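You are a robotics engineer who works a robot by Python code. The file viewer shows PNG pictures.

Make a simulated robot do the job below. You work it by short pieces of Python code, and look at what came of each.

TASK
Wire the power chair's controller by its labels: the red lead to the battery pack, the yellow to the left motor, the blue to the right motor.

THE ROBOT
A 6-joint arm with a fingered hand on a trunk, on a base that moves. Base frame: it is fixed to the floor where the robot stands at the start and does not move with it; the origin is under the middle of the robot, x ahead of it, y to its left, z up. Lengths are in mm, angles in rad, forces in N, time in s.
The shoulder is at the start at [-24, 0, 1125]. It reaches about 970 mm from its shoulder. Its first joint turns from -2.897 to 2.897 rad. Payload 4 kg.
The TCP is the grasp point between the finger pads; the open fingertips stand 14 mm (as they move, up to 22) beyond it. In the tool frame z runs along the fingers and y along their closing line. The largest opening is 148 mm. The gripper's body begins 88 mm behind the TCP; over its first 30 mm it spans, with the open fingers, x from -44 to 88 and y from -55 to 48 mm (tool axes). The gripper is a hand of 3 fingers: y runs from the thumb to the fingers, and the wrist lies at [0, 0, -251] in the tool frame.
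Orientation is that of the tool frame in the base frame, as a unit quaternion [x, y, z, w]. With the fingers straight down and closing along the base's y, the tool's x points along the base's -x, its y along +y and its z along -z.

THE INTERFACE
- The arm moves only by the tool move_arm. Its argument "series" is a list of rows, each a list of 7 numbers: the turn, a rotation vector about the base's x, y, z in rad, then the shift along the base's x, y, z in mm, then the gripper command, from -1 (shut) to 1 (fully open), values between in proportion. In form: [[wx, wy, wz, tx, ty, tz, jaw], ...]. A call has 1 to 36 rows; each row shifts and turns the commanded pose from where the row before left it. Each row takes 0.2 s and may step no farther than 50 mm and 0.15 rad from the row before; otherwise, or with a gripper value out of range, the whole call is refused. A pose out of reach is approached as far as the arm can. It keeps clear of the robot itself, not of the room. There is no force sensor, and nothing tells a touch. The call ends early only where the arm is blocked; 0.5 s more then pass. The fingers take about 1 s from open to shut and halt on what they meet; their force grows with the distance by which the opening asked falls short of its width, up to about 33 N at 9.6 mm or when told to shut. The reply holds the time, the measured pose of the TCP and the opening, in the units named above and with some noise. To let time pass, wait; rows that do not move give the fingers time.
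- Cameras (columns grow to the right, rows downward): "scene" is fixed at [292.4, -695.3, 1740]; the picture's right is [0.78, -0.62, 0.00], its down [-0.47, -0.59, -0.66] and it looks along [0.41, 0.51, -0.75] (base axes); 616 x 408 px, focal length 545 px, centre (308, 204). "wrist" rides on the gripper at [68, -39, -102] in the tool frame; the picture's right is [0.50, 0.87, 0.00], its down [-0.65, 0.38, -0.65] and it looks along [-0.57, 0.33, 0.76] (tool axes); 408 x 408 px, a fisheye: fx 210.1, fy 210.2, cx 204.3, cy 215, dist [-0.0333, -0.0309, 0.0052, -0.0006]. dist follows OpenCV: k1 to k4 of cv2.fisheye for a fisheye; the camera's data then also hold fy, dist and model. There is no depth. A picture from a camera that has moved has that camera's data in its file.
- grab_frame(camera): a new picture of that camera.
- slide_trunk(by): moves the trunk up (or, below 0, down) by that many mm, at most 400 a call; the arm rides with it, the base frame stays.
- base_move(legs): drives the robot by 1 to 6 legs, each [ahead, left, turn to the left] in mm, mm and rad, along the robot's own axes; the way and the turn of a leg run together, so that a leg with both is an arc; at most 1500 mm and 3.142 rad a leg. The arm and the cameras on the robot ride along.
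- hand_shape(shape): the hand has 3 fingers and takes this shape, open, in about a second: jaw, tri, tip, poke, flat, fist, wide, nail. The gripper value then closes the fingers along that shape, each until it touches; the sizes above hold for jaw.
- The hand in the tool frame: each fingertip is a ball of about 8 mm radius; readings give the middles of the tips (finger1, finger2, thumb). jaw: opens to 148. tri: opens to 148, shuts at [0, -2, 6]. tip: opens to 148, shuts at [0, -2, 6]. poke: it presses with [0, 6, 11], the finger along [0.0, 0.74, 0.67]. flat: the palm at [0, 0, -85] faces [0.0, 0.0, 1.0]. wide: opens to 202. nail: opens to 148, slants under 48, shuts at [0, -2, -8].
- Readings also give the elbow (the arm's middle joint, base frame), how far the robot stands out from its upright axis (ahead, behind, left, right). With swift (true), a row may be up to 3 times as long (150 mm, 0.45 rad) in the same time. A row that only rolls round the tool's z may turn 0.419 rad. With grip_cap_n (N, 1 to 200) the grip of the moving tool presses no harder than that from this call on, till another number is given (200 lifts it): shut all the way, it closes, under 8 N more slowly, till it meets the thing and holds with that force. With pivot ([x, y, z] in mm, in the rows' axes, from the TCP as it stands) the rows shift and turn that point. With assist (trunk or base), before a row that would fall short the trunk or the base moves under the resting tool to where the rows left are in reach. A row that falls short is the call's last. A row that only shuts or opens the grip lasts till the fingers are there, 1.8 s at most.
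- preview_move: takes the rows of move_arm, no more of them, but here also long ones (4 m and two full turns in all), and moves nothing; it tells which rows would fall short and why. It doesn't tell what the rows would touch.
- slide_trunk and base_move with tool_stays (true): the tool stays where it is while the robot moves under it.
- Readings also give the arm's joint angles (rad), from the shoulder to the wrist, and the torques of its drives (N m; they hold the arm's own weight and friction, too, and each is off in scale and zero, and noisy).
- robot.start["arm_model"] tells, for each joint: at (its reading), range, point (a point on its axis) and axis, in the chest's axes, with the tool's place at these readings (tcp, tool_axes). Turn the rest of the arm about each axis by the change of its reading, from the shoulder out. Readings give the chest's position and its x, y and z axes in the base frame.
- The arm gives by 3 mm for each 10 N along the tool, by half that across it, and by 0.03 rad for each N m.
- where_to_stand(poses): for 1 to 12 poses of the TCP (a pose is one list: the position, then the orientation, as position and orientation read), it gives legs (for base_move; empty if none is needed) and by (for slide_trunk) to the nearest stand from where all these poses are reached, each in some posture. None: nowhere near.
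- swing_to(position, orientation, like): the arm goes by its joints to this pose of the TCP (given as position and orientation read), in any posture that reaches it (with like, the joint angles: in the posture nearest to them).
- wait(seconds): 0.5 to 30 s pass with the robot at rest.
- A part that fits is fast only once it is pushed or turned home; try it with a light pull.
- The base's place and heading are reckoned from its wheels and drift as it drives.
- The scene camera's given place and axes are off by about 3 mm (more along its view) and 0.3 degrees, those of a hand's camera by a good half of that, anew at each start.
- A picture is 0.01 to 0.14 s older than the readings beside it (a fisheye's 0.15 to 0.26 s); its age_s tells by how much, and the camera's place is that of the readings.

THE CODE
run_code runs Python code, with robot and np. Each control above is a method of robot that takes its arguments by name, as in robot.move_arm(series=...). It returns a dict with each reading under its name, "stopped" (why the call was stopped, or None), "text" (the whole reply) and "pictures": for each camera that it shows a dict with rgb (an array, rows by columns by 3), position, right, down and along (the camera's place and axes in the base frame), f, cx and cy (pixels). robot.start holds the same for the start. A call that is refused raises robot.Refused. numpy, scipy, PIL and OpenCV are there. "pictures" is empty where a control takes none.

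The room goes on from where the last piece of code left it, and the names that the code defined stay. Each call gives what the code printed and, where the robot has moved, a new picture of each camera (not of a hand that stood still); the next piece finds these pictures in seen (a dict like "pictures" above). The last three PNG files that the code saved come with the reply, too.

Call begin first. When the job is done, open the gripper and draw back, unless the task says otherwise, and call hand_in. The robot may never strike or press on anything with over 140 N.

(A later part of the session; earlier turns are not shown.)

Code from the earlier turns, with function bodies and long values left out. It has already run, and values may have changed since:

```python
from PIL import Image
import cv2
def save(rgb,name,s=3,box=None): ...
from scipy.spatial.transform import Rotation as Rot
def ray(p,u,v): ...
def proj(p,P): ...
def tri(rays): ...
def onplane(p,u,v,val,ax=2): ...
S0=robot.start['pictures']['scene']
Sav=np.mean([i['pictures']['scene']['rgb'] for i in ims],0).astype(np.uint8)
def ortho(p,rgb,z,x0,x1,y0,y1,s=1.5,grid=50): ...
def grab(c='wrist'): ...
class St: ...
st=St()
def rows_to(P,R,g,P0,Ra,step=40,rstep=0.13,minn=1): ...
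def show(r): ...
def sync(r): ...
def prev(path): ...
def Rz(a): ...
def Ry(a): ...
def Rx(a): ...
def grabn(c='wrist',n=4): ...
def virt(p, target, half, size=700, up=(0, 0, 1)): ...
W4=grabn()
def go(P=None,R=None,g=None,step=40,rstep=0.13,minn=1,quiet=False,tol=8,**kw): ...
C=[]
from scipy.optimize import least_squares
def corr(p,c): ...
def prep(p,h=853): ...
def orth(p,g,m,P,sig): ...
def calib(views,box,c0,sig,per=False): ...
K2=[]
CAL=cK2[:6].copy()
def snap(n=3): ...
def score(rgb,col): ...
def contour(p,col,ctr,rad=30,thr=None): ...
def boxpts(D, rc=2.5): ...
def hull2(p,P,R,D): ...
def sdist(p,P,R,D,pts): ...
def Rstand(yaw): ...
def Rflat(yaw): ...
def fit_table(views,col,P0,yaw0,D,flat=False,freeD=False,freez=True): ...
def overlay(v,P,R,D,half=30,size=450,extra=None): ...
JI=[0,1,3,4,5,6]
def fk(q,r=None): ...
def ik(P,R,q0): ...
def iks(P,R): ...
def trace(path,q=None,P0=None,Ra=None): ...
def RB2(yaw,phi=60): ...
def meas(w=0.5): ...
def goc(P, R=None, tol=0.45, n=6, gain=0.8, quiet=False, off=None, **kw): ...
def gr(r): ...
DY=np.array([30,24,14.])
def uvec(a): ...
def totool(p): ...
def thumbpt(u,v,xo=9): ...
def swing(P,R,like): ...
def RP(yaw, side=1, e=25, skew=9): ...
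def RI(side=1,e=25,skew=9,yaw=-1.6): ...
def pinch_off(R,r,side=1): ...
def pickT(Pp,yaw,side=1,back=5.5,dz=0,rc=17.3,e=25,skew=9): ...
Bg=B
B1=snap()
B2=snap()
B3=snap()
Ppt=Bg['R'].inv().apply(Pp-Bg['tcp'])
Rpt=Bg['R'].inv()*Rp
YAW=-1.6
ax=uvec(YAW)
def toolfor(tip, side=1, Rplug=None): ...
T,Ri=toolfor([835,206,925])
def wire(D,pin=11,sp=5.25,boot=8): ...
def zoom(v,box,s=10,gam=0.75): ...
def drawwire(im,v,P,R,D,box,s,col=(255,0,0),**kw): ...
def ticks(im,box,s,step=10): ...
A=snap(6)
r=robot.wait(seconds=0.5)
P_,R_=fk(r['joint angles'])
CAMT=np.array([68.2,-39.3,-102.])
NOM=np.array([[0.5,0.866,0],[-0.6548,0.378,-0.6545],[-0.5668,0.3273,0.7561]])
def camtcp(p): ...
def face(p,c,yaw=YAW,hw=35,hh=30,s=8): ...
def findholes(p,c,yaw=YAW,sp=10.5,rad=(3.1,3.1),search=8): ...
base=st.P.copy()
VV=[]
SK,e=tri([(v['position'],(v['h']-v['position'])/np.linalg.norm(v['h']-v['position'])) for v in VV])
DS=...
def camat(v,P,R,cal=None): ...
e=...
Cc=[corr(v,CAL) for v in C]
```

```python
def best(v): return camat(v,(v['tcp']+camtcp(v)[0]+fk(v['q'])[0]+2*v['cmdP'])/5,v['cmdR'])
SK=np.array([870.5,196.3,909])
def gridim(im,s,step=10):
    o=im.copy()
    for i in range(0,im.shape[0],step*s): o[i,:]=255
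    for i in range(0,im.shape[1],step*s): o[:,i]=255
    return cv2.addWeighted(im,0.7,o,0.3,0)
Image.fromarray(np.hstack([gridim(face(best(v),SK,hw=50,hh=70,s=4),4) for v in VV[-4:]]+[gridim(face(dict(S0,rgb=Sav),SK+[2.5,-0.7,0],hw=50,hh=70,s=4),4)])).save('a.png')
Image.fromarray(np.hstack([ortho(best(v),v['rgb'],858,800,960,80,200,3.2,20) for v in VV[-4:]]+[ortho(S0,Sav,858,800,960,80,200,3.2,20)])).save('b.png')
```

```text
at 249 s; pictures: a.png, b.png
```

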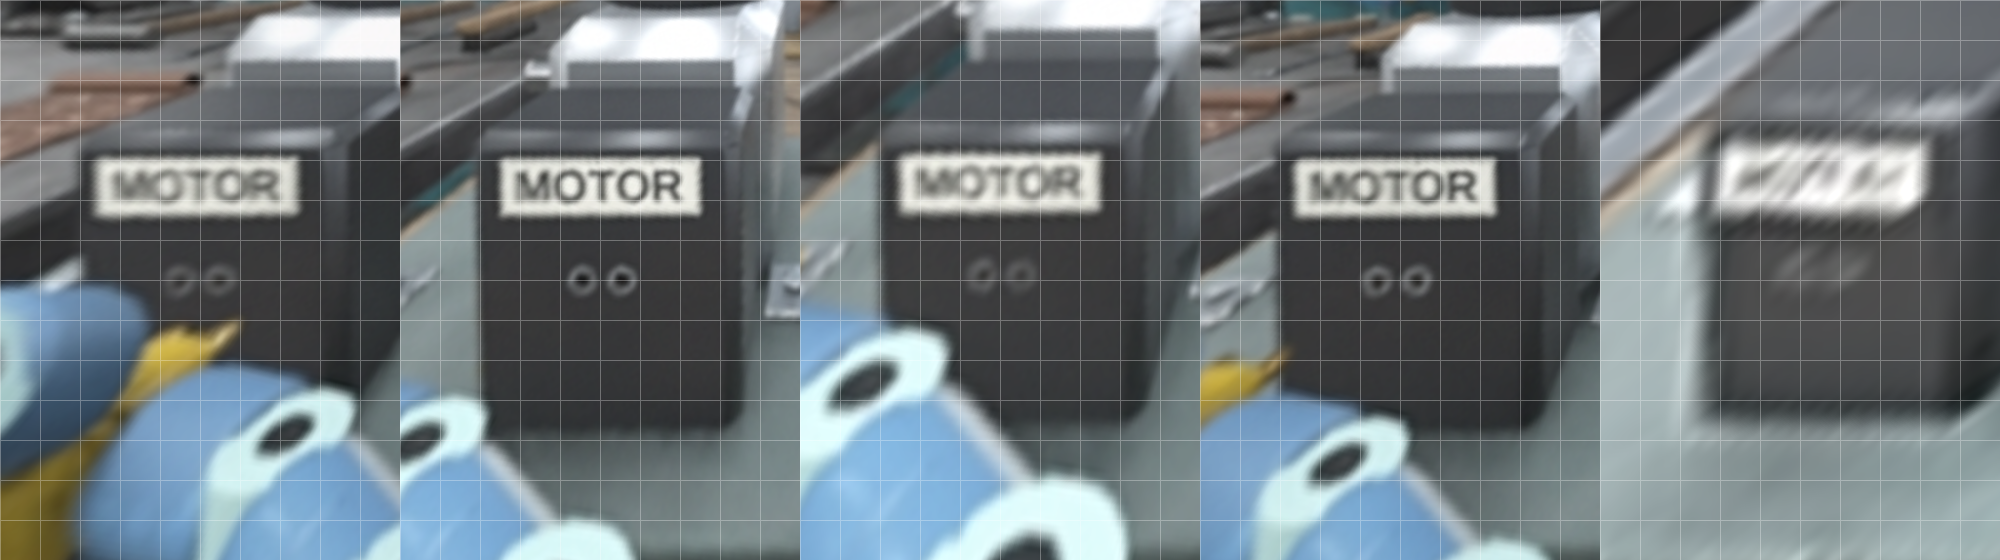

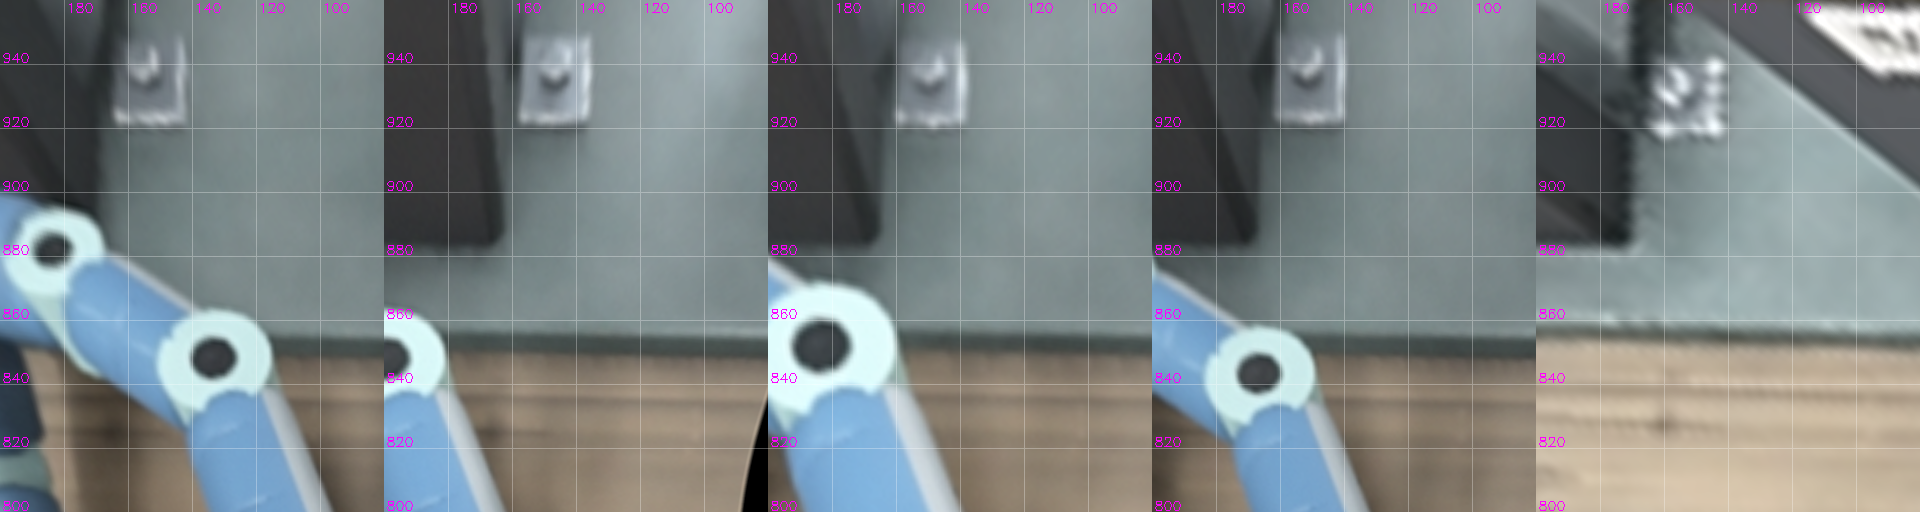

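```python
TCAM=camat(A,np.zeros(3),Rot.identity())   # the camera in the tool frame, fixed
def pnp(P3,uv,P0,R0_,sp=2.0,sr=4.0,su=0.4):
    def res(x):
        R=Rot.from_rotvec(np.radians(x[3:]))*R0_
        return np.r_[((proj(TCAM,R.apply(P3)+P0+x[:3])-uv)/su).ravel(),x[:3]/sp,x[3:]/sr]
    s=least_squares(res,np.zeros(6)); R=Rot.from_rotvec(np.radians(s.x[3:]))*R0_
    print('pnp dP',s.x[:3],'drot in plug axes',R0_.inv().apply(s.x[3:]),'res',np.abs(s.fun[:-6]*su).max().round(2))
    return P0+s.x[:3],R
# pose in the camera frame at the grasp, carried to the fixed camera
tg=totool(Bg); Ppt0=Ppt+(TCAM['position']-tg['position']); Rpt0=Rpt
def lift3(uv,guess,P,R):
    out=[]
    for u,g in zip(uv,guess):
        o,d=ray(TCAM,*u); G=R.apply(g)+P; out.append(R.inv().apply(o+d*((G-o)@d)-P))
    return np.array(out)
uv0=np.array([(211.1,166.4),(200.2,168.9),(184.7,227.2),(171.9,209.1),(204.4,217.2),(193,174.3),(205,171.3)])
uv1=np.array([(208.3,170.8),(197,174.1),(183.3,230.8),(171.1,212.2),(203.3,218.6),(191.3,178.1),(203,174.9)])
P3=lift3(uv0,[(26,5,0),(26,-5,0),(-25,0,0),(-14,-10,-6),(-14,10,6),(14,-4,-6),(14,8,-6)],Ppt0,Rpt0); print(P3)
Ppt,Rpt=pnp(P3,uv1,Ppt0,Rpt0)
T,Ri=toolfor(SK-ax*14); print(T,Ri.apply([0,0,1]))
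go(T-ax*10+[0,0,8],Ri,step=10); go(T,step=5)
def look(n=3):
    v=snap(n); v['cmdP']=st.P.copy(); v['cmdR']=st.R; b=best(v); b['P']=b['position']; return b
A=look()
print(findholes(A,SK,sp=10),st.r['joint torques'],A['tips'])
box=(170,125,260,240)
Image.fromarray(ticks(drawwire(zoom(A,box,9),TCAM,Ppt,Rpt,DY,box,9,sp=5),box,9)).save('a.png')
```

```text
[[ 25.9    4.88   0.  ]
 [ 25.88  -5.32  -0.24]
 [-25.04   0.88   1.01]
 [-14.64 -10.13  -5.66]
 [-14.96   9.4    6.1 ]
 [ 14.6   -3.44  -6.02]
 [ 14.2    7.86  -6.41]]
pnp dP [-2.56  0.09 -0.88] drot in plug axes [-0.34 -2.39 -3.85] res 1.1
[822.84 185.71 908.77] [ 0.94  0.33 -0.1 ]
t 250.3 pos [812.6, 186.1, 917.9] dP [-0.25  0.11  1.13] dR [-3.  1. -1.] w 15.2 stop None
t 251.4 pos [824.5, 187.4, 909.8] dP [1.66 1.69 1.03] dR [-1.  1. -2.] w 15.2 stop None
(array([870.55, 197.99, 907.31]), 0.8633248805999756) [-2.63, -25.33, -0.04, -4.11, -0.24, -1.02, 0.05] [[  4.3   2.5   3.9]
 [-12.4   8.1   3.8]
 [  0.5 -14.4   4.7]]
at 252 s; pictures: scene, wrist, a.png
```

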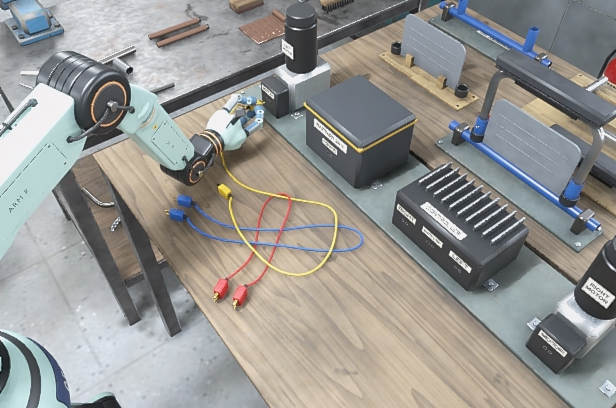

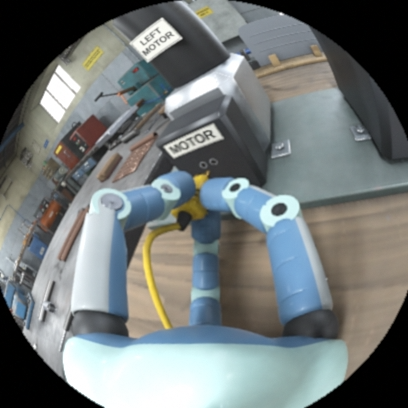

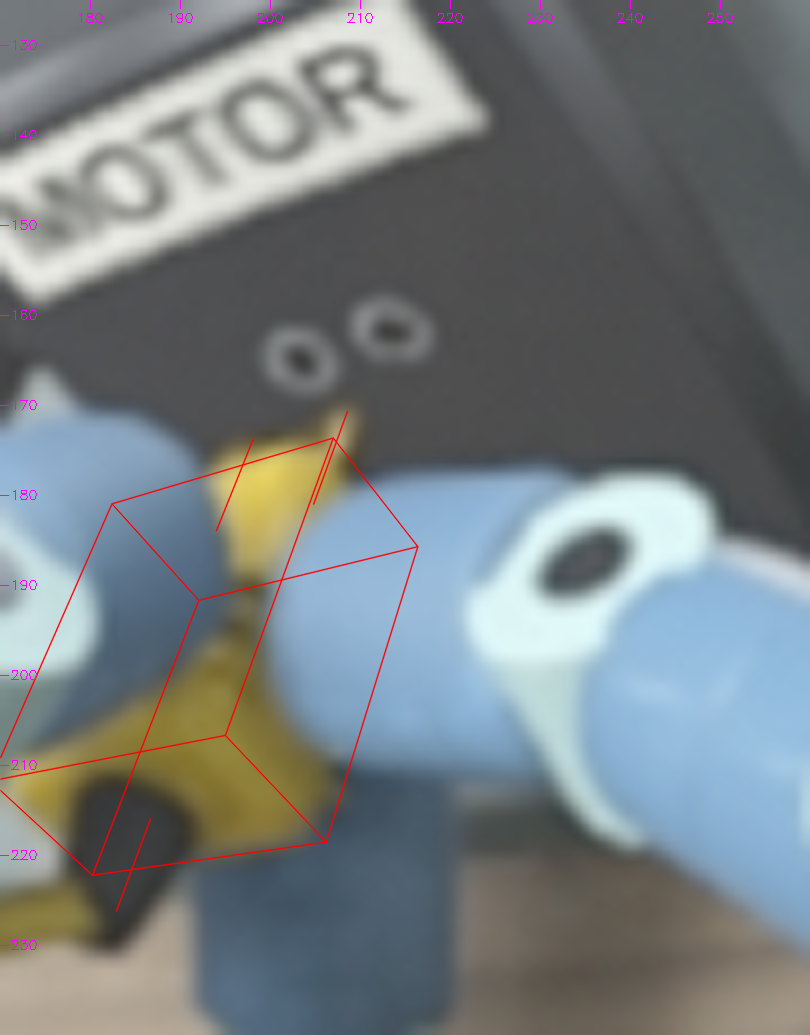

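```python
def tipworld(v,pt=(26,0,0)):
    t=Ppt+Rpt.apply(pt); c=np.array([(t-TCAM['position'])@TCAM[k] for k in('right','down','along')])
    return v['position']+c[0]*v['right']+c[1]*v['down']+c[2]*v['along']
def err(v,**kw):
    h,m=findholes(v,SK,sp=kw.pop('sp',10),**kw); d=h-tipworld(v)
    return np.array([d@ax,d@uvec(YAW+90),d[2]]),m
def step(dx=0,dy=0,dz=0,st_=1.5):
    go(st.P+ax*dx+uvec(YAW+90)*dy+[0,0,dz],step=st_,quiet=True); v=look(2)
    return v
def jac(q):
    J=np.zeros((3,6));p0=fk(q)[0]
    for k,j in enumerate(JI):
        q2=np.array(q,float);q2[j]+=1e-4;J[:,k]=(fk(q2)[0]-p0)/1e-4/1000
    return J
def rep(v,**kw):
    e,m=err(v,**kw); print('err(gap,left,up)',e,'m',round(m,2),'lag',(v['tcp']-st.P),'tq',st.r['joint torques'],'w',st.r['width']); return e
V=[A]; e=rep(A)
for gap in (9,6,4):
    v=step(e[0]-gap,0.8*e[1],0.8*e[2]); e=rep(v); V.append(v)
box=(185,150,230,195)
Image.fromarray(np.hstack([ticks(zoom(v,box,10),box,10) for v in V])).save('a.png')
```

```text
err(gap,left,up) [13.36  0.97 -2.6 ] m 0.86 lag [1.46 1.69 1.03] tq [-2.63, -25.33, -0.04, -4.11, -0.24, -1.02, 0.05] w 15.2
err(gap,left,up) [9.45 0.86 0.26] m 0.85 lag [ 0.78 -0.26  1.31] tq [-2.51, -25.59, 0.06, -4.25, -0.19, -1.04, 0.01] w 15.2
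err(gap,left,up) [ 6.04 -0.93  0.82] m 0.85 lag [ 0.42  0.34 -1.  ] tq [-2.55, -25.78, 0.42, -4.24, -0.24, -1.05, 0.09] w 15.2
err(gap,left,up) [ 3.76 -0.51 -0.83] m 0.46 lag [0.19 0.14 1.04] tq [-2.96, -25.49, 0.03, -4.46, -0.18, -1.02, 0.05] w 15.2
at 256 s; pictures: scene, wrist, a.png
```

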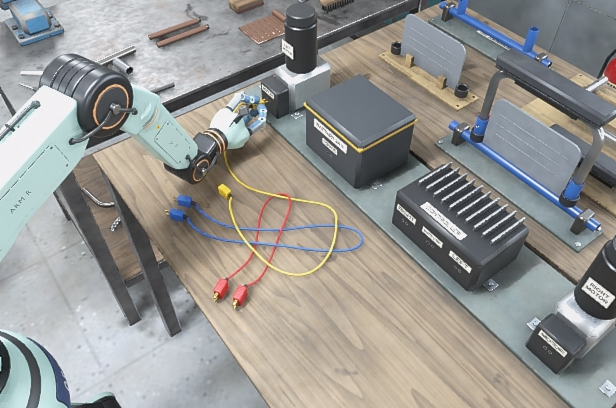

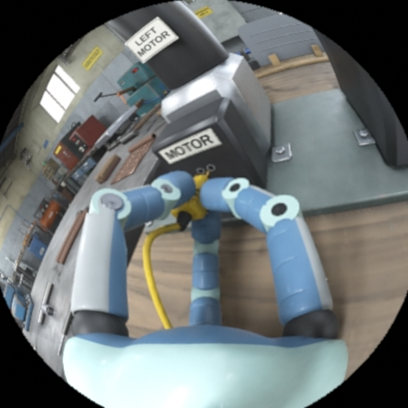

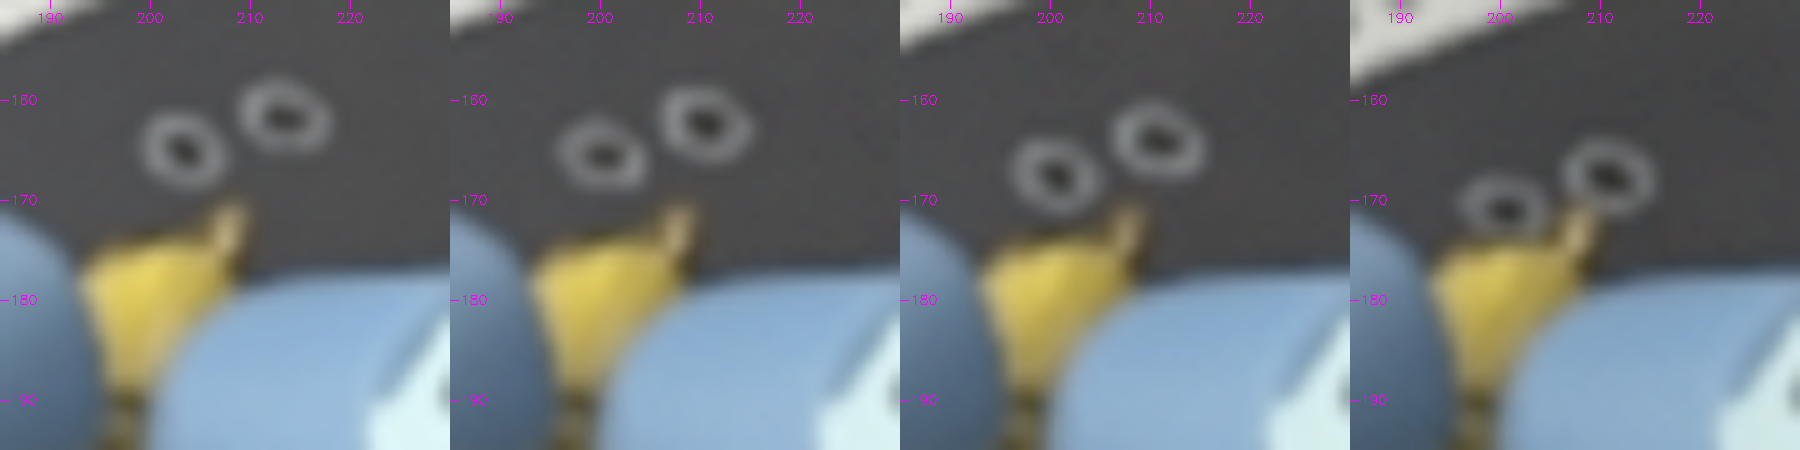

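```python
def mktemplate(v,**kw):
    global TPL
    h,m=findholes(v,SK,sp=kw.pop('sp',10),**kw)
    TPL=face(v,h+[0,0,23],hw=28,hh=10).astype(np.float32).mean(-1)
    return h,m
def track(v):
    g=face(v,SK+[0,0,23],hw=36,hh=18).astype(np.float32).mean(-1)
    m=cv2.matchTemplate(g,TPL,cv2.TM_CCOEFF_NORMED); _,mx,_,loc=cv2.minMaxLoc(m)
    return SK+(loc[0]/8-8)*uvec(YAW-90)-(loc[1]/8-8)*np.array([0,0,1.]),mx
def err(v,**kw):
    h,m=track(v); d=h-tipworld(v); v['hole']=h
    return np.array([d@ax,d@uvec(YAW+90),d[2]]),m
print(mktemplate(V[2]))
for v in V: print(err(v))
def strip(V,box=(185,150,230,195),s=8,sp=10):
    out=[]
    for v in V:
        im=ticks(zoom(v,box,s),box,s); err(v)
        for k in(-1,1):
            u=(proj(v,v['hole']+k*sp/2*uvec(YAW+90))-box[:2])*s; cv2.drawMarker(im,(int(u[0]),int(u[1])),(0,255,0),cv2.MARKER_CROSS,8,1)
            u=(proj(TCAM,Ppt+Rpt.apply([26,k*sp/2,0]))-box[:2])*s; cv2.drawMarker(im,(int(u[0]),int(u[1])),(255,0,0),cv2.MARKER_CROSS,8,1)
        out.append(im)
    n=5
    while len(out)>n and len(out)%n: out.append(out[0]*0)
    Image.fromarray(np.vstack([np.hstack(out[i:i+n]) for i in range(0,len(out),n)])).save('a.png')
e,_=err(V[-1]); V=[]
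for i in range(5):
    v=step(1.2,0.5*e[1] if i<3 else 0,0.5*e[2] if i<3 else 0); e=rep(v); V.append(v)
strip(V)
```

```text
(array([870.52, 197.11, 908.31]), 0.8452053666114807)
(array([13.36,  0.91, -2.28]), 0.9903159737586975)
(array([9.45, 0.68, 0.58]), 0.993436336517334)
(array([ 6.04, -0.86,  0.75]), 0.998828113079071)
(array([ 3.76, -0.57, -0.65]), 0.9950218796730042)
err(gap,left,up) [2.52 0.98 0.15] m 0.99 lag [ 0.5  -0.04  0.57] tq [-2.56, -25.62, 0.33, -4.49, -0.23, -1.02, 0.04] w 15.2
err(gap,left,up) [ 1.67 -0.07  0.44] m 0.99 lag [-0.51  0.3   0.89] tq [-2.63, -25.34, 0.29, -4.73, -0.19, -1.05, 0.0] w 15.2
err(gap,left,up) [0.5  0.04 0.21] m 0.99 lag [-0.11  0.07 -0.03] tq [-2.82, -25.44, 0.0, -4.47, -0.24, -0.97, 0.03] w 15.2
err(gap,left,up) [-1.32  0.16 -0.34] m 0.99 lag [ 2.79  1.2  -0.03] tq [-2.75, -25.61, 0.22, -4.36, -0.22, -1.01, 0.07] w 15.2
err(gap,left,up) [-2.32  0.66 -0.2 ] m 0.99 lag [ 1.49 -0.66  1.07] tq [-2.53, -25.61, 0.06, -4.32, -0.19, -1.03, 0.03] w 15.2
at 261 s; pictures: scene, wrist, a.png
```

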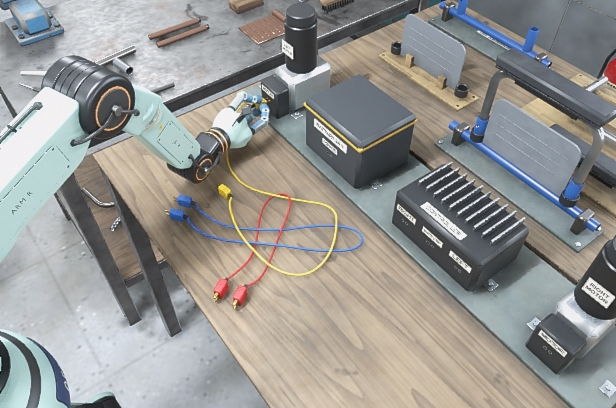

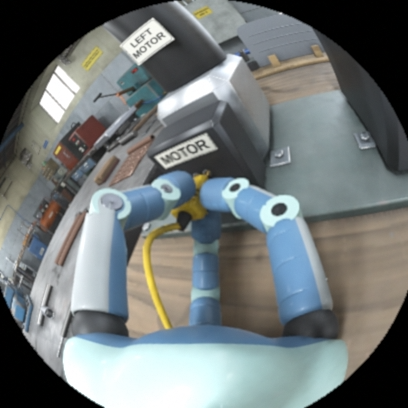

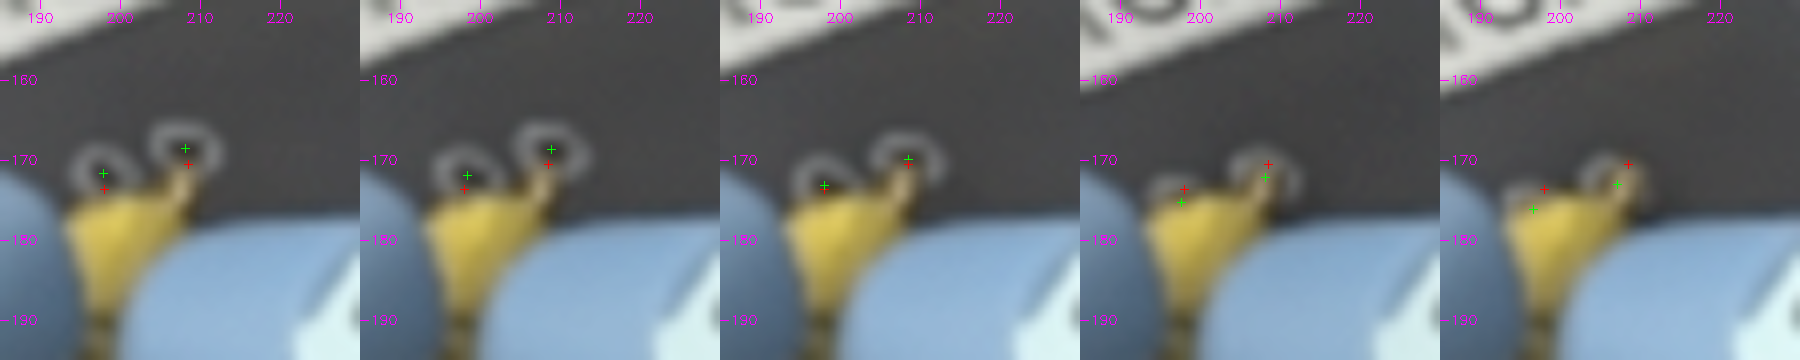

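```python
def force(tq0):
    J=jac(st.r['joint angles']); d=(np.array(st.r['joint torques'])-tq0)[JI]
    w=np.array([1/0.15,1/0.2,1/0.15,1/0.1,1/0.04,1/0.04])
    w=np.array([1/0.2,1/0.2,1/0.17,1/0.04,1/0.04,1/0.04])
    F=np.linalg.lstsq(J.T*w[:,None],d*w,rcond=None)[0]   # force of the tool on the world
    return np.array([F@ax,F@uvec(YAW+90),F[2]])
tq0=np.array([-2.65,-25.52,0.18,-4.47,-0.21,-1.02,0.035])
V=[]
for i in range(5):
    v=step(1.0); e=rep(v); V.append(v); F=force(tq0); print('   F',F)
    if F[0]>2: break
strip(V)
```

```text
err(gap,left,up) [-3.2  -0.51 -0.72] m 0.99 lag [0.99 0.06 1.27] tq [-2.34, -25.49, 0.22, -4.75, -0.2, -1.07, 0.07] w 15.2
   F [0.61 0.05 0.05]
err(gap,left,up) [-4.15 -0.38  0.13] m 0.99 lag [ 0.79  0.99 -0.63] tq [-2.41, -25.55, 0.32, -4.89, -0.17, -1.09, 0.0] w 15.5
   F [0.94 0.12 0.08]
err(gap,left,up) [-4.67 -0.18  0.  ] m 0.99 lag [-0.21  1.42 -0.13] tq [-2.32, -26.13, 0.28, -5.12, -0.1, -1.11, 0.08] w 15.5
   F [1.88 0.22 0.17]
err(gap,left,up) [-5.02 -0.53 -0.51] m 0.99 lag [-1.61 -0.25  1.57] tq [-2.74, -26.38, 0.38, -5.12, -0.18, -1.23, 0.02] w 15.5
   F [0.99 0.29 0.75]
err(gap,left,up) [-6.04 -0.38 -0.22] m 0.99 lag [-1.51  0.18  1.37] tq [-1.72, -25.92, 0.02, -5.73, -0.14, -1.12, 0.12] w 14.3
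   F [ 3.74  0.8  -0.14]
at 266 s; pictures: scene, wrist, a.png
```

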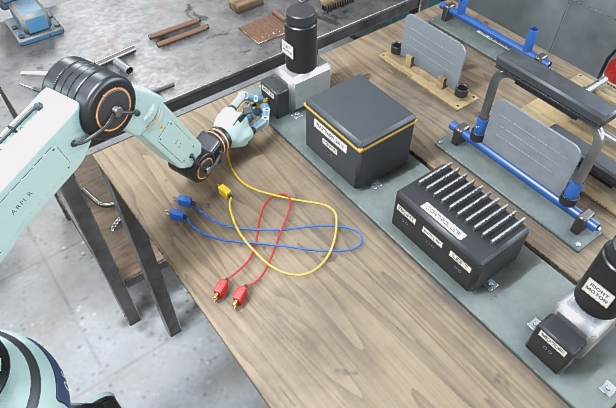

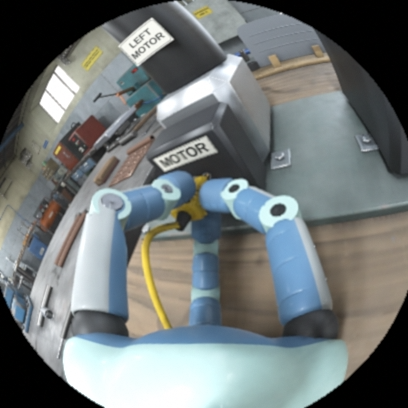

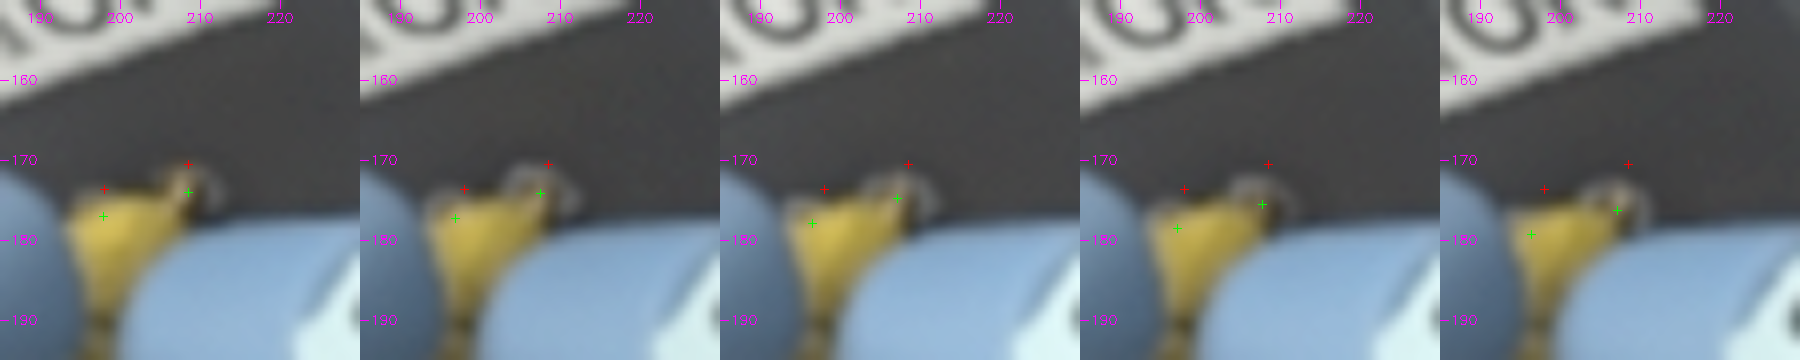

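```python
Vprev=V[0]; V=[V[-1]]
for i in range(4):
    v=step(1.2); e=rep(v); V.append(v); F=force(tq0); print('   F',F,v['tips'].tolist())
    if F[0]>12: break
strip([Vprev]+V[-4:],box=(165,155,225,240),s=6)
S=grabn('scene'); save(S['rgb'],'b.png',14,(235,80,290,125))
```

```text
err(gap,left,up) [-7.4  -0.69 -0.29] m 0.98 lag [-1.01  0.41  1.27] tq [-1.7, -27.08, 0.37, -6.4, 0.01, -1.28, 0.03] w 14.3
   F [5.44 0.94 0.43] [[3.2, 2.7, 3.5], [-11.3, 7.6, 4.2], [0.5, -14.4, 4.7]]
err(gap,left,up) [-8.21 -1.3  -0.24] m 0.97 lag [-1.91  0.54  1.47] tq [-1.73, -27.71, 0.23, -6.35, -0.06, -1.39, 0.06] w 14.4
   F [4.77 0.88 1.05] [[3.2, 2.7, 3.5], [-11.3, 7.6, 4.2], [0.5, -14.4, 4.7]]
err(gap,left,up) [-8.6  -1.48 -0.32] m 0.96 lag [-2.81  1.28  1.17] tq [-1.94, -28.01, 0.23, -7.36, -0.08, -1.4, 0.03] w 14.5
   F [7.92 2.29 0.69] [[3.2, 2.7, 3.5], [-11.3, 7.6, 4.2], [0.5, -14.4, 4.7]]
err(gap,left,up) [-9.78 -1.66 -0.16] m 0.94 lag [-3.91  0.11  1.67] tq [-1.88, -28.24, 0.14, -8.06, -0.01, -1.47, 0.06] w 14.3
   F [9.82 2.78 0.71] [[3.2, 2.7, 3.5], [-11.3, 7.6, 4.2], [0.5, -14.4, 4.7]]
at 269 s; pictures: scene, wrist, a.png, b.png
```

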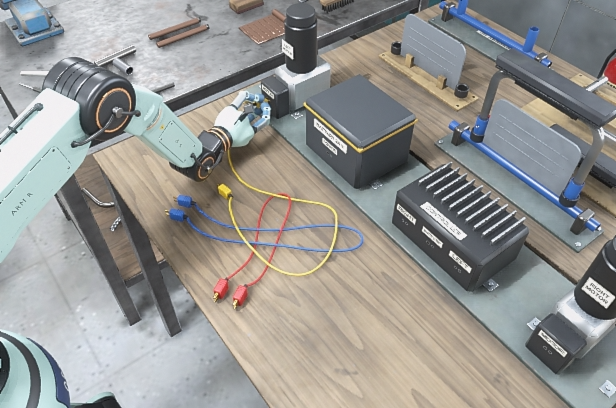

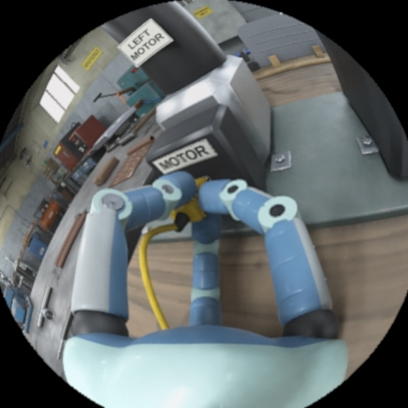

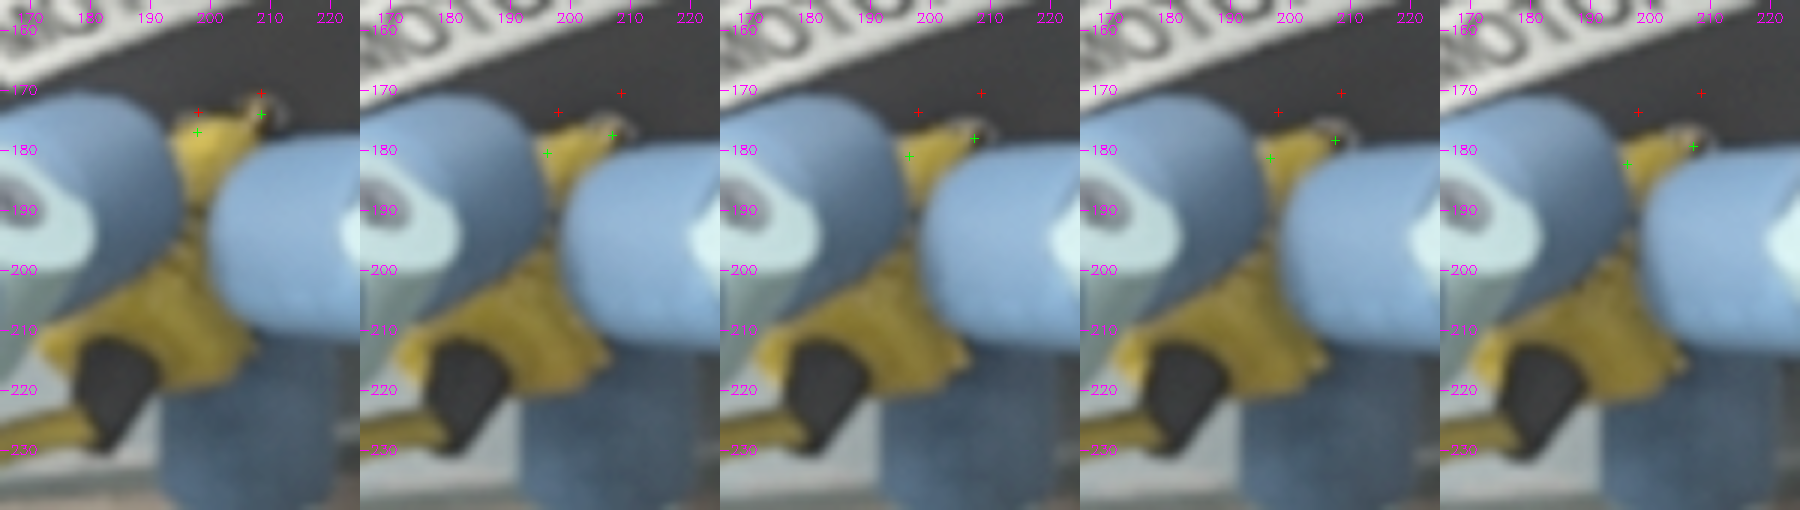

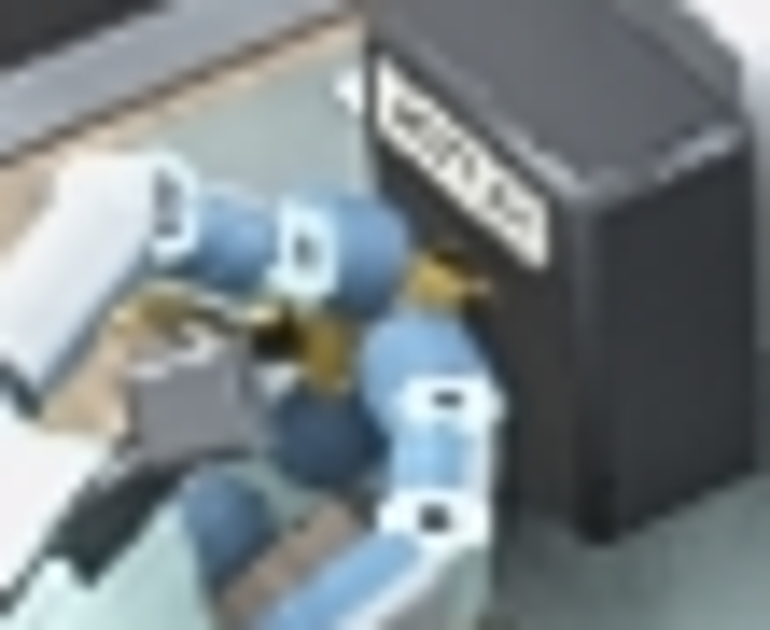

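```python
A2=look(6)
box=(160,160,225,240)
Image.fromarray(np.hstack([ticks(zoom(v,box,12,0.6),box,12) for v in (A,A2)])).save('a.png')
print(st.r['joint torques'],force(tq0))
```

```text
[-1.92, -28.37, 0.29, -8.09, -0.06, -1.47, 0.06] [9.92 2.99 0.73]
at 270 s; pictures: scene, wrist, a.png
```

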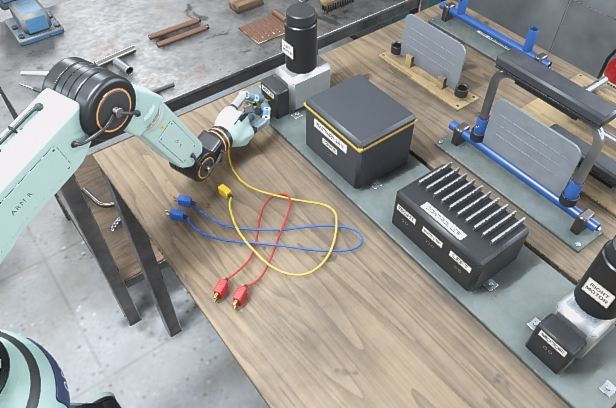

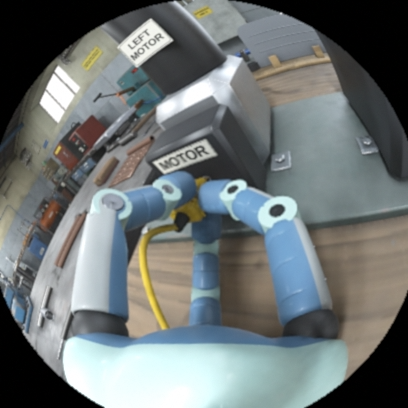

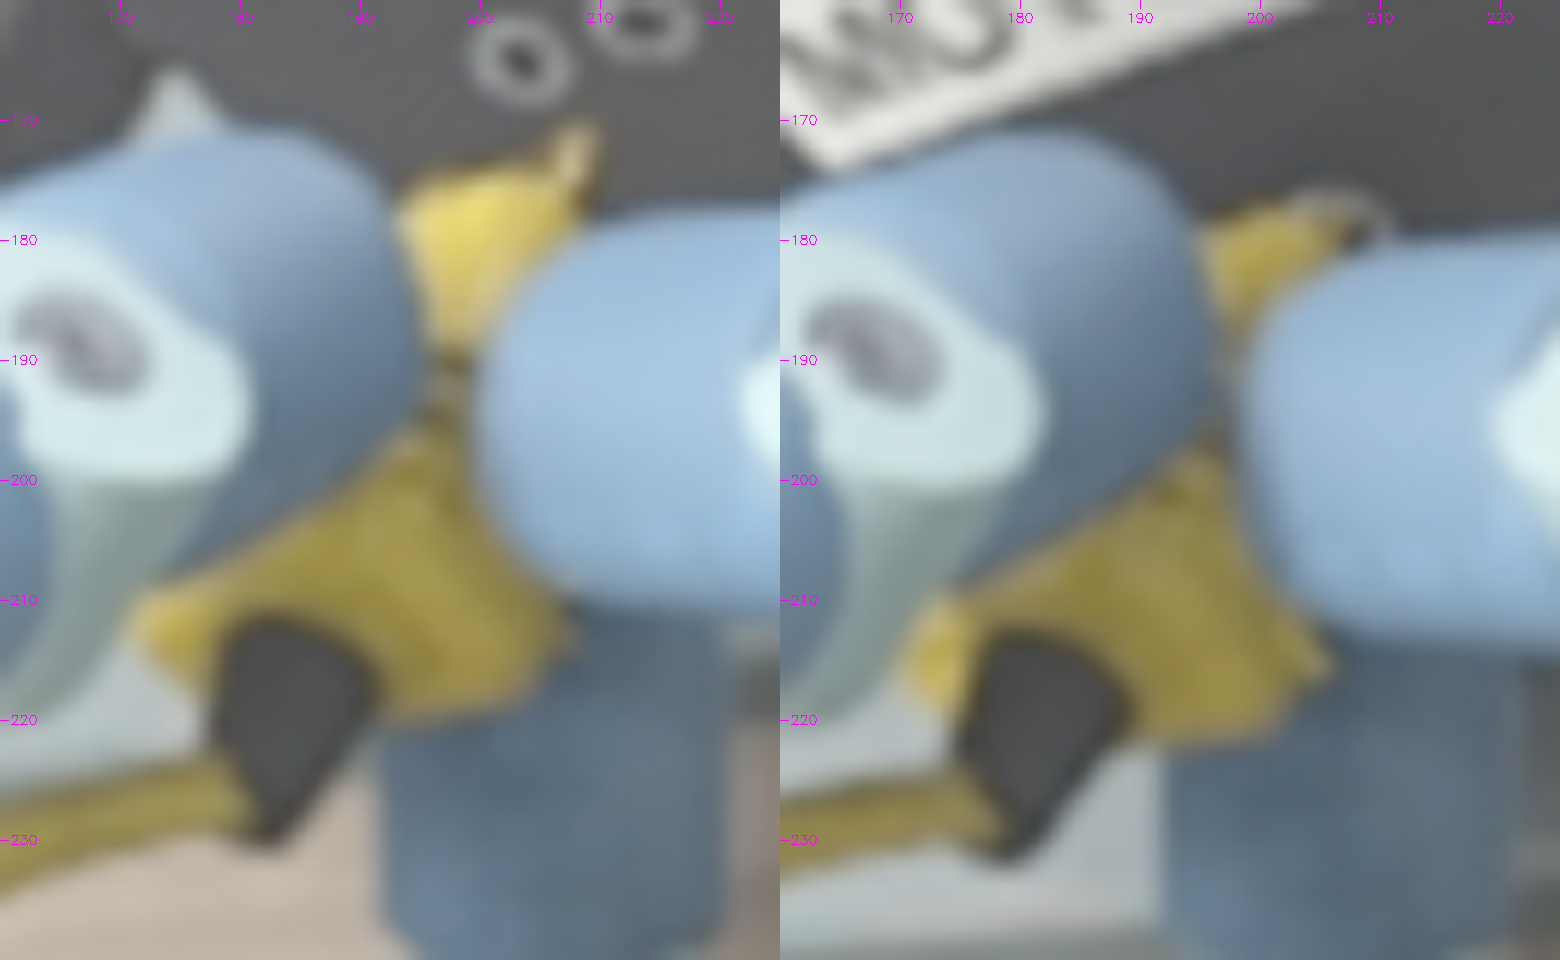

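```python
go(g=-1,grip_cap_n=24); V=[look(2)]; rep(V[0]); print(force(tq0),V[0]['tips'].tolist())
for i in range(4):
    F=force(tq0)
    v=step(1.2,np.clip(-F[1]*0.15,-0.6,0.6),np.clip(-F[2]*0.15,-0.6,0.6)); e=rep(v); V.append(v); F=force(tq0); print('   F',F,v['tips'].tolist())
    if F[0]>20: break
strip(V,box=(165,155,225,240),s=6)
S=grabn('scene'); save(S['rgb'],'b.png',14,(235,80,290,125))
```

```text
t 270.4 pos [845.4, 185.6, 909.4] dP [-3.11 -0.29  1.87] dR [-1.  1. -2.] w 15.0 stop None
err(gap,left,up) [-10.13  -0.94  -0.31] m 0.96 lag [-3.11 -0.19  1.87] tq [-2.77, -28.06, 0.21, -7.64, -0.23, -1.43, 0.05] w 14.7
[8.26 3.28 0.77] [[1.3, 2.1, 3.5], [-11.3, 7.6, 4.2], [0.3, -14.1, 3.8]]
err(gap,left,up) [-10.97  -0.71   0.2 ] m 0.96 lag [-3.29 -0.46  1.49] tq [-2.2, -27.7, 0.43, -8.03, -0.14, -1.32, 0.04] w 14.6
   F [10.29  3.57  0.03] [[1.3, 2.1, 3.5], [-11.3, 7.6, 4.2], [0.3, -14.1, 3.8]]
err(gap,left,up) [-11.73  -0.57   0.41] m 0.94 lag [-4.18 -0.1   1.59] tq [-1.05, -28.89, 0.07, -8.11, 0.01, -1.36, 0.12] w 14.6
   F [11.31  2.92  0.33] [[1.3, 2.1, 3.5], [-11.3, 7.6, 4.2], [0.3, -14.1, 3.8]]
err(gap,left,up) [-12.39  -0.19   0.23] m 0.92 lag [-5.26 -0.92  3.04] tq [-1.61, -29.78, 0.52, -9.47, 0.05, -1.71, 0.06] w 14.6
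   F [13.46  3.85  1.35] [[1.9, 2.0, 2.1], [-11.3, 7.6, 4.2], [0.3, -14.1, 3.8]]
err(gap,left,up) [-13.23   0.39   0.45] m 0.91 lag [-5.35  0.39  2.04] tq [-0.88, -29.94, 0.29, -9.95, 0.22, -1.79, 0.04] w 14.9
   F [14.84  3.48  1.45] [[1.3, 1.1, 2.7], [-11.3, 7.6, 4.2], [0.3, -14.1, 3.8]]
at 274 s; pictures: scene, wrist, a.png, b.png
```

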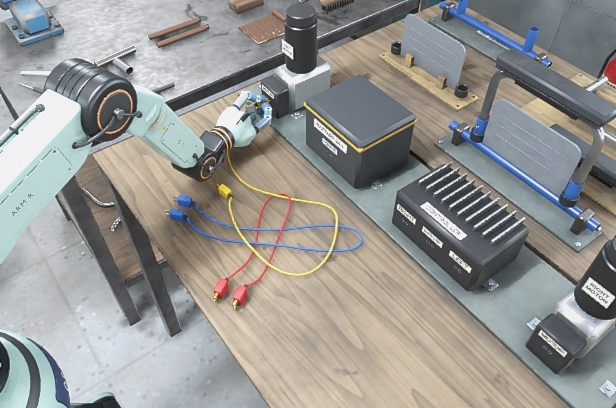

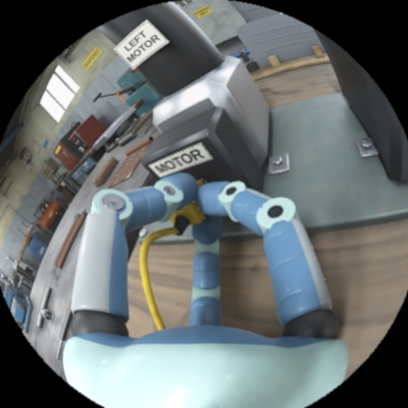

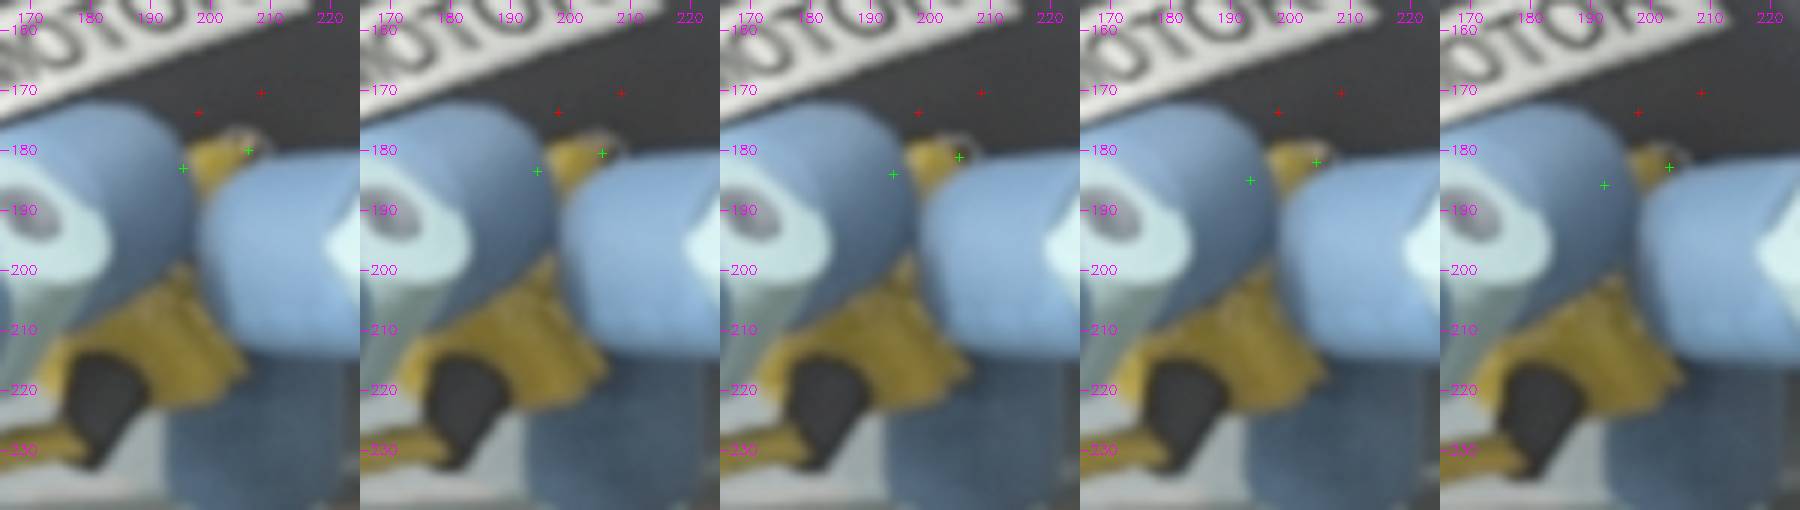

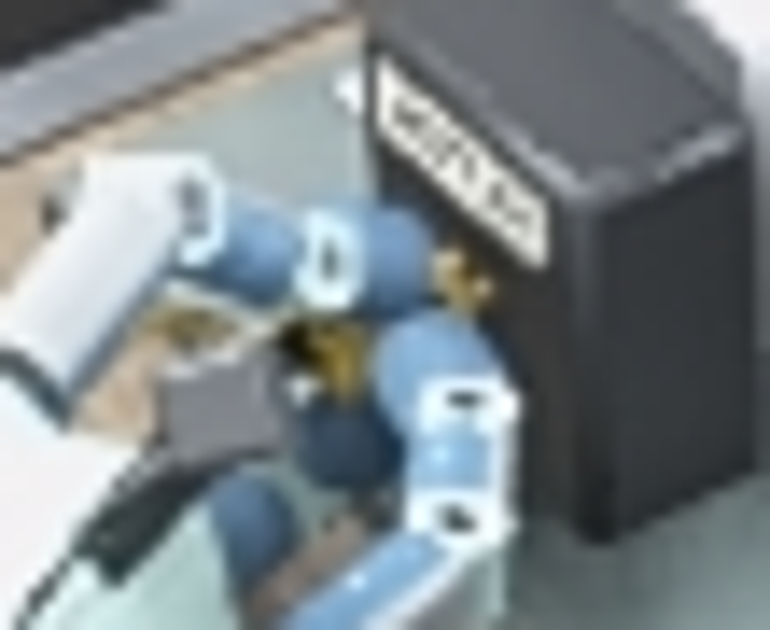

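```python
V=[V[-1]]
for i in range(4):
    F=force(tq0)
    v=step(1.3,np.clip(-F[1]*0.08,-0.4,0.4),np.clip(-F[2]*0.15,-0.6,0.6)); e=rep(v); V.append(v); F=force(tq0); print('   F',F,v['tips'].tolist())
    if F[0]>24: break
strip(V,box=(165,155,225,240),s=6)
S=grabn('scene'); save(S['rgb'],'b.png',14,(235,80,290,125))
```

```text
err(gap,left,up) [-13.98   0.33   1.01] m 0.9 lag [-6.24  0.4   1.86] tq [-0.01, -28.17, 0.43, -9.05, 0.47, -1.37, 0.08] w 15.0
   F [14.48  2.24 -0.28] [[1.3, 1.1, 2.7], [-11.3, 7.6, 4.2], [0.3, -14.1, 3.8]]
err(gap,left,up) [-14.83   0.33   1.16] m 0.88 lag [-7.03  0.32  0.72] tq [0.28, -30.1, -0.11, -10.28, 0.64, -1.59, 0.08] w 15.1
   F [18.06  2.94  0.36] [[0.8, 0.8, 2.4], [-11.3, 7.6, 4.2], [0.3, -14.1, 3.8]]
err(gap,left,up) [-16.39   0.08   1.64] m 0.84 lag [-7.03 -0.91  1.37] tq [-0.85, -29.58, -0.04, -10.8, 0.44, -1.48, 0.06] w 15.2
   F [19.77  4.8  -0.34] [[-0.1, 1.4, 0.8], [-11.3, 7.6, 4.2], [0.3, -14.1, 3.8]]
time_s: 277.7
position: [850.2, 183.0, 908.3]
orientation: [0.688, -0.276, 0.502, -0.445]
width: 15.4
shape: tri
fingertips: [[-0.1, 1.4, 0.8], [-11.3, 7.6, 4.2], [0.3, -14.1, 3.8]]
joint angles: [-0.358, 1.089, 0.0, 1.461, 0.017, -1.004, 2.621]
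joint torques: [-0.41, -28.78, -0.09, -10.63, 0.39, -1.26, 0.14]
elbow: [445.5, 20.7, 1221.7]
joints allow a turn about the tool's z of: [0.349, -5.585]
trunk travel left (down, up): [-276.0, 41.0]
robot x, y, heading: [126.2, -108.6, -0.0]
stands out: [741.0, 279.0, 361.0, 260.0]
chest position: [69.9, -104.6, 1130.3]
chest axes: [[0.9916, 0.0019, -0.1293], [-0.0018, 1.0, 0.0005], [0.1293, -0.0002, 0.9916]]
Traceback (most recent call last):
  File "code49", line 5, in <module>
    v=step(1.3,np.clip(-F[1]*0.08,-0.4,0.4),np.clip(-F[2]*0.15,-0.6,0.6)); e=rep(v); V.append(v); F=force(tq0); print('   F',F,v['tips'].tolist())
  File "code43", line 9, in step
    go(st.P+ax*dx+uvec(YAW+90)*dy+[0,0,dz],step=st_,quiet=True); v=look(2)
    ~~^^^^^^^^^^^^^^^^^^^^^^^^^^^^^^^^^^^^^^^^^^^^^^^^^^^^^^^^^
  File "code9", line 15, in go
    if np.linalg.norm(np.array(r['position'])-P)>tol: print(r['text']);sync(r);raise RuntimeError('off')
                                                                               ^^^^^^^^^^^^^^^^^^^^^^^^^
RuntimeError: off
at 278 s; pictures: scene, wrist
```

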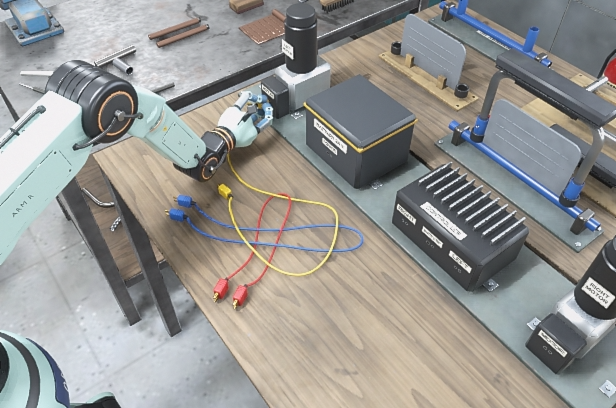

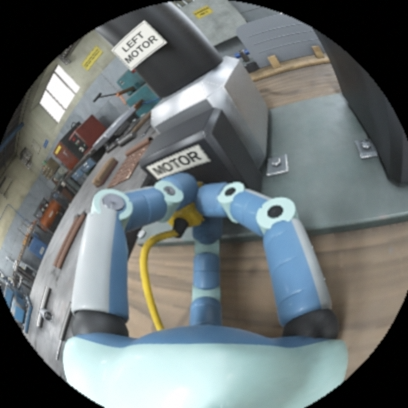

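```python
st.P=V[-1]['cmdP']+ax*1.3+uvec(YAW+90)*-0.38+[0,0,0.05]; st.R=Ri
def step(dx=0,dy=0,dz=0,st_=1.5):
    go(st.P+ax*dx+uvec(YAW+90)*dy+[0,0,dz],step=st_,quiet=True,tol=16); v=look(2)
    return v
v=look(2); V.append(v); rep(v); print(force(tq0))
strip(V,box=(165,155,225,240),s=6)
v=step(-6.5); rep(v); print(force(tq0))
S=grabn('scene'); save(S['rgb'],'b.png',14,(235,80,290,125))
```

```text
err(gap,left,up) [-17.37   0.42   1.85] m 0.82 lag [-7.71  0.21  1.42] tq [-0.4, -30.31, 0.59, -10.89, 0.4, -1.41, 0.06] w 15.4
[21.01  5.19 -0.52]
err(gap,left,up) [-14.06   2.9    0.24] m 0.89 lag [-2.02  0.32  1.52] tq [-2.81, -27.8, 0.43, -7.16, -0.21, -1.45, 0.04] w 15.0
[6.5  2.55 1.03]
at 280 s; pictures: scene, wrist, a.png, b.png
```

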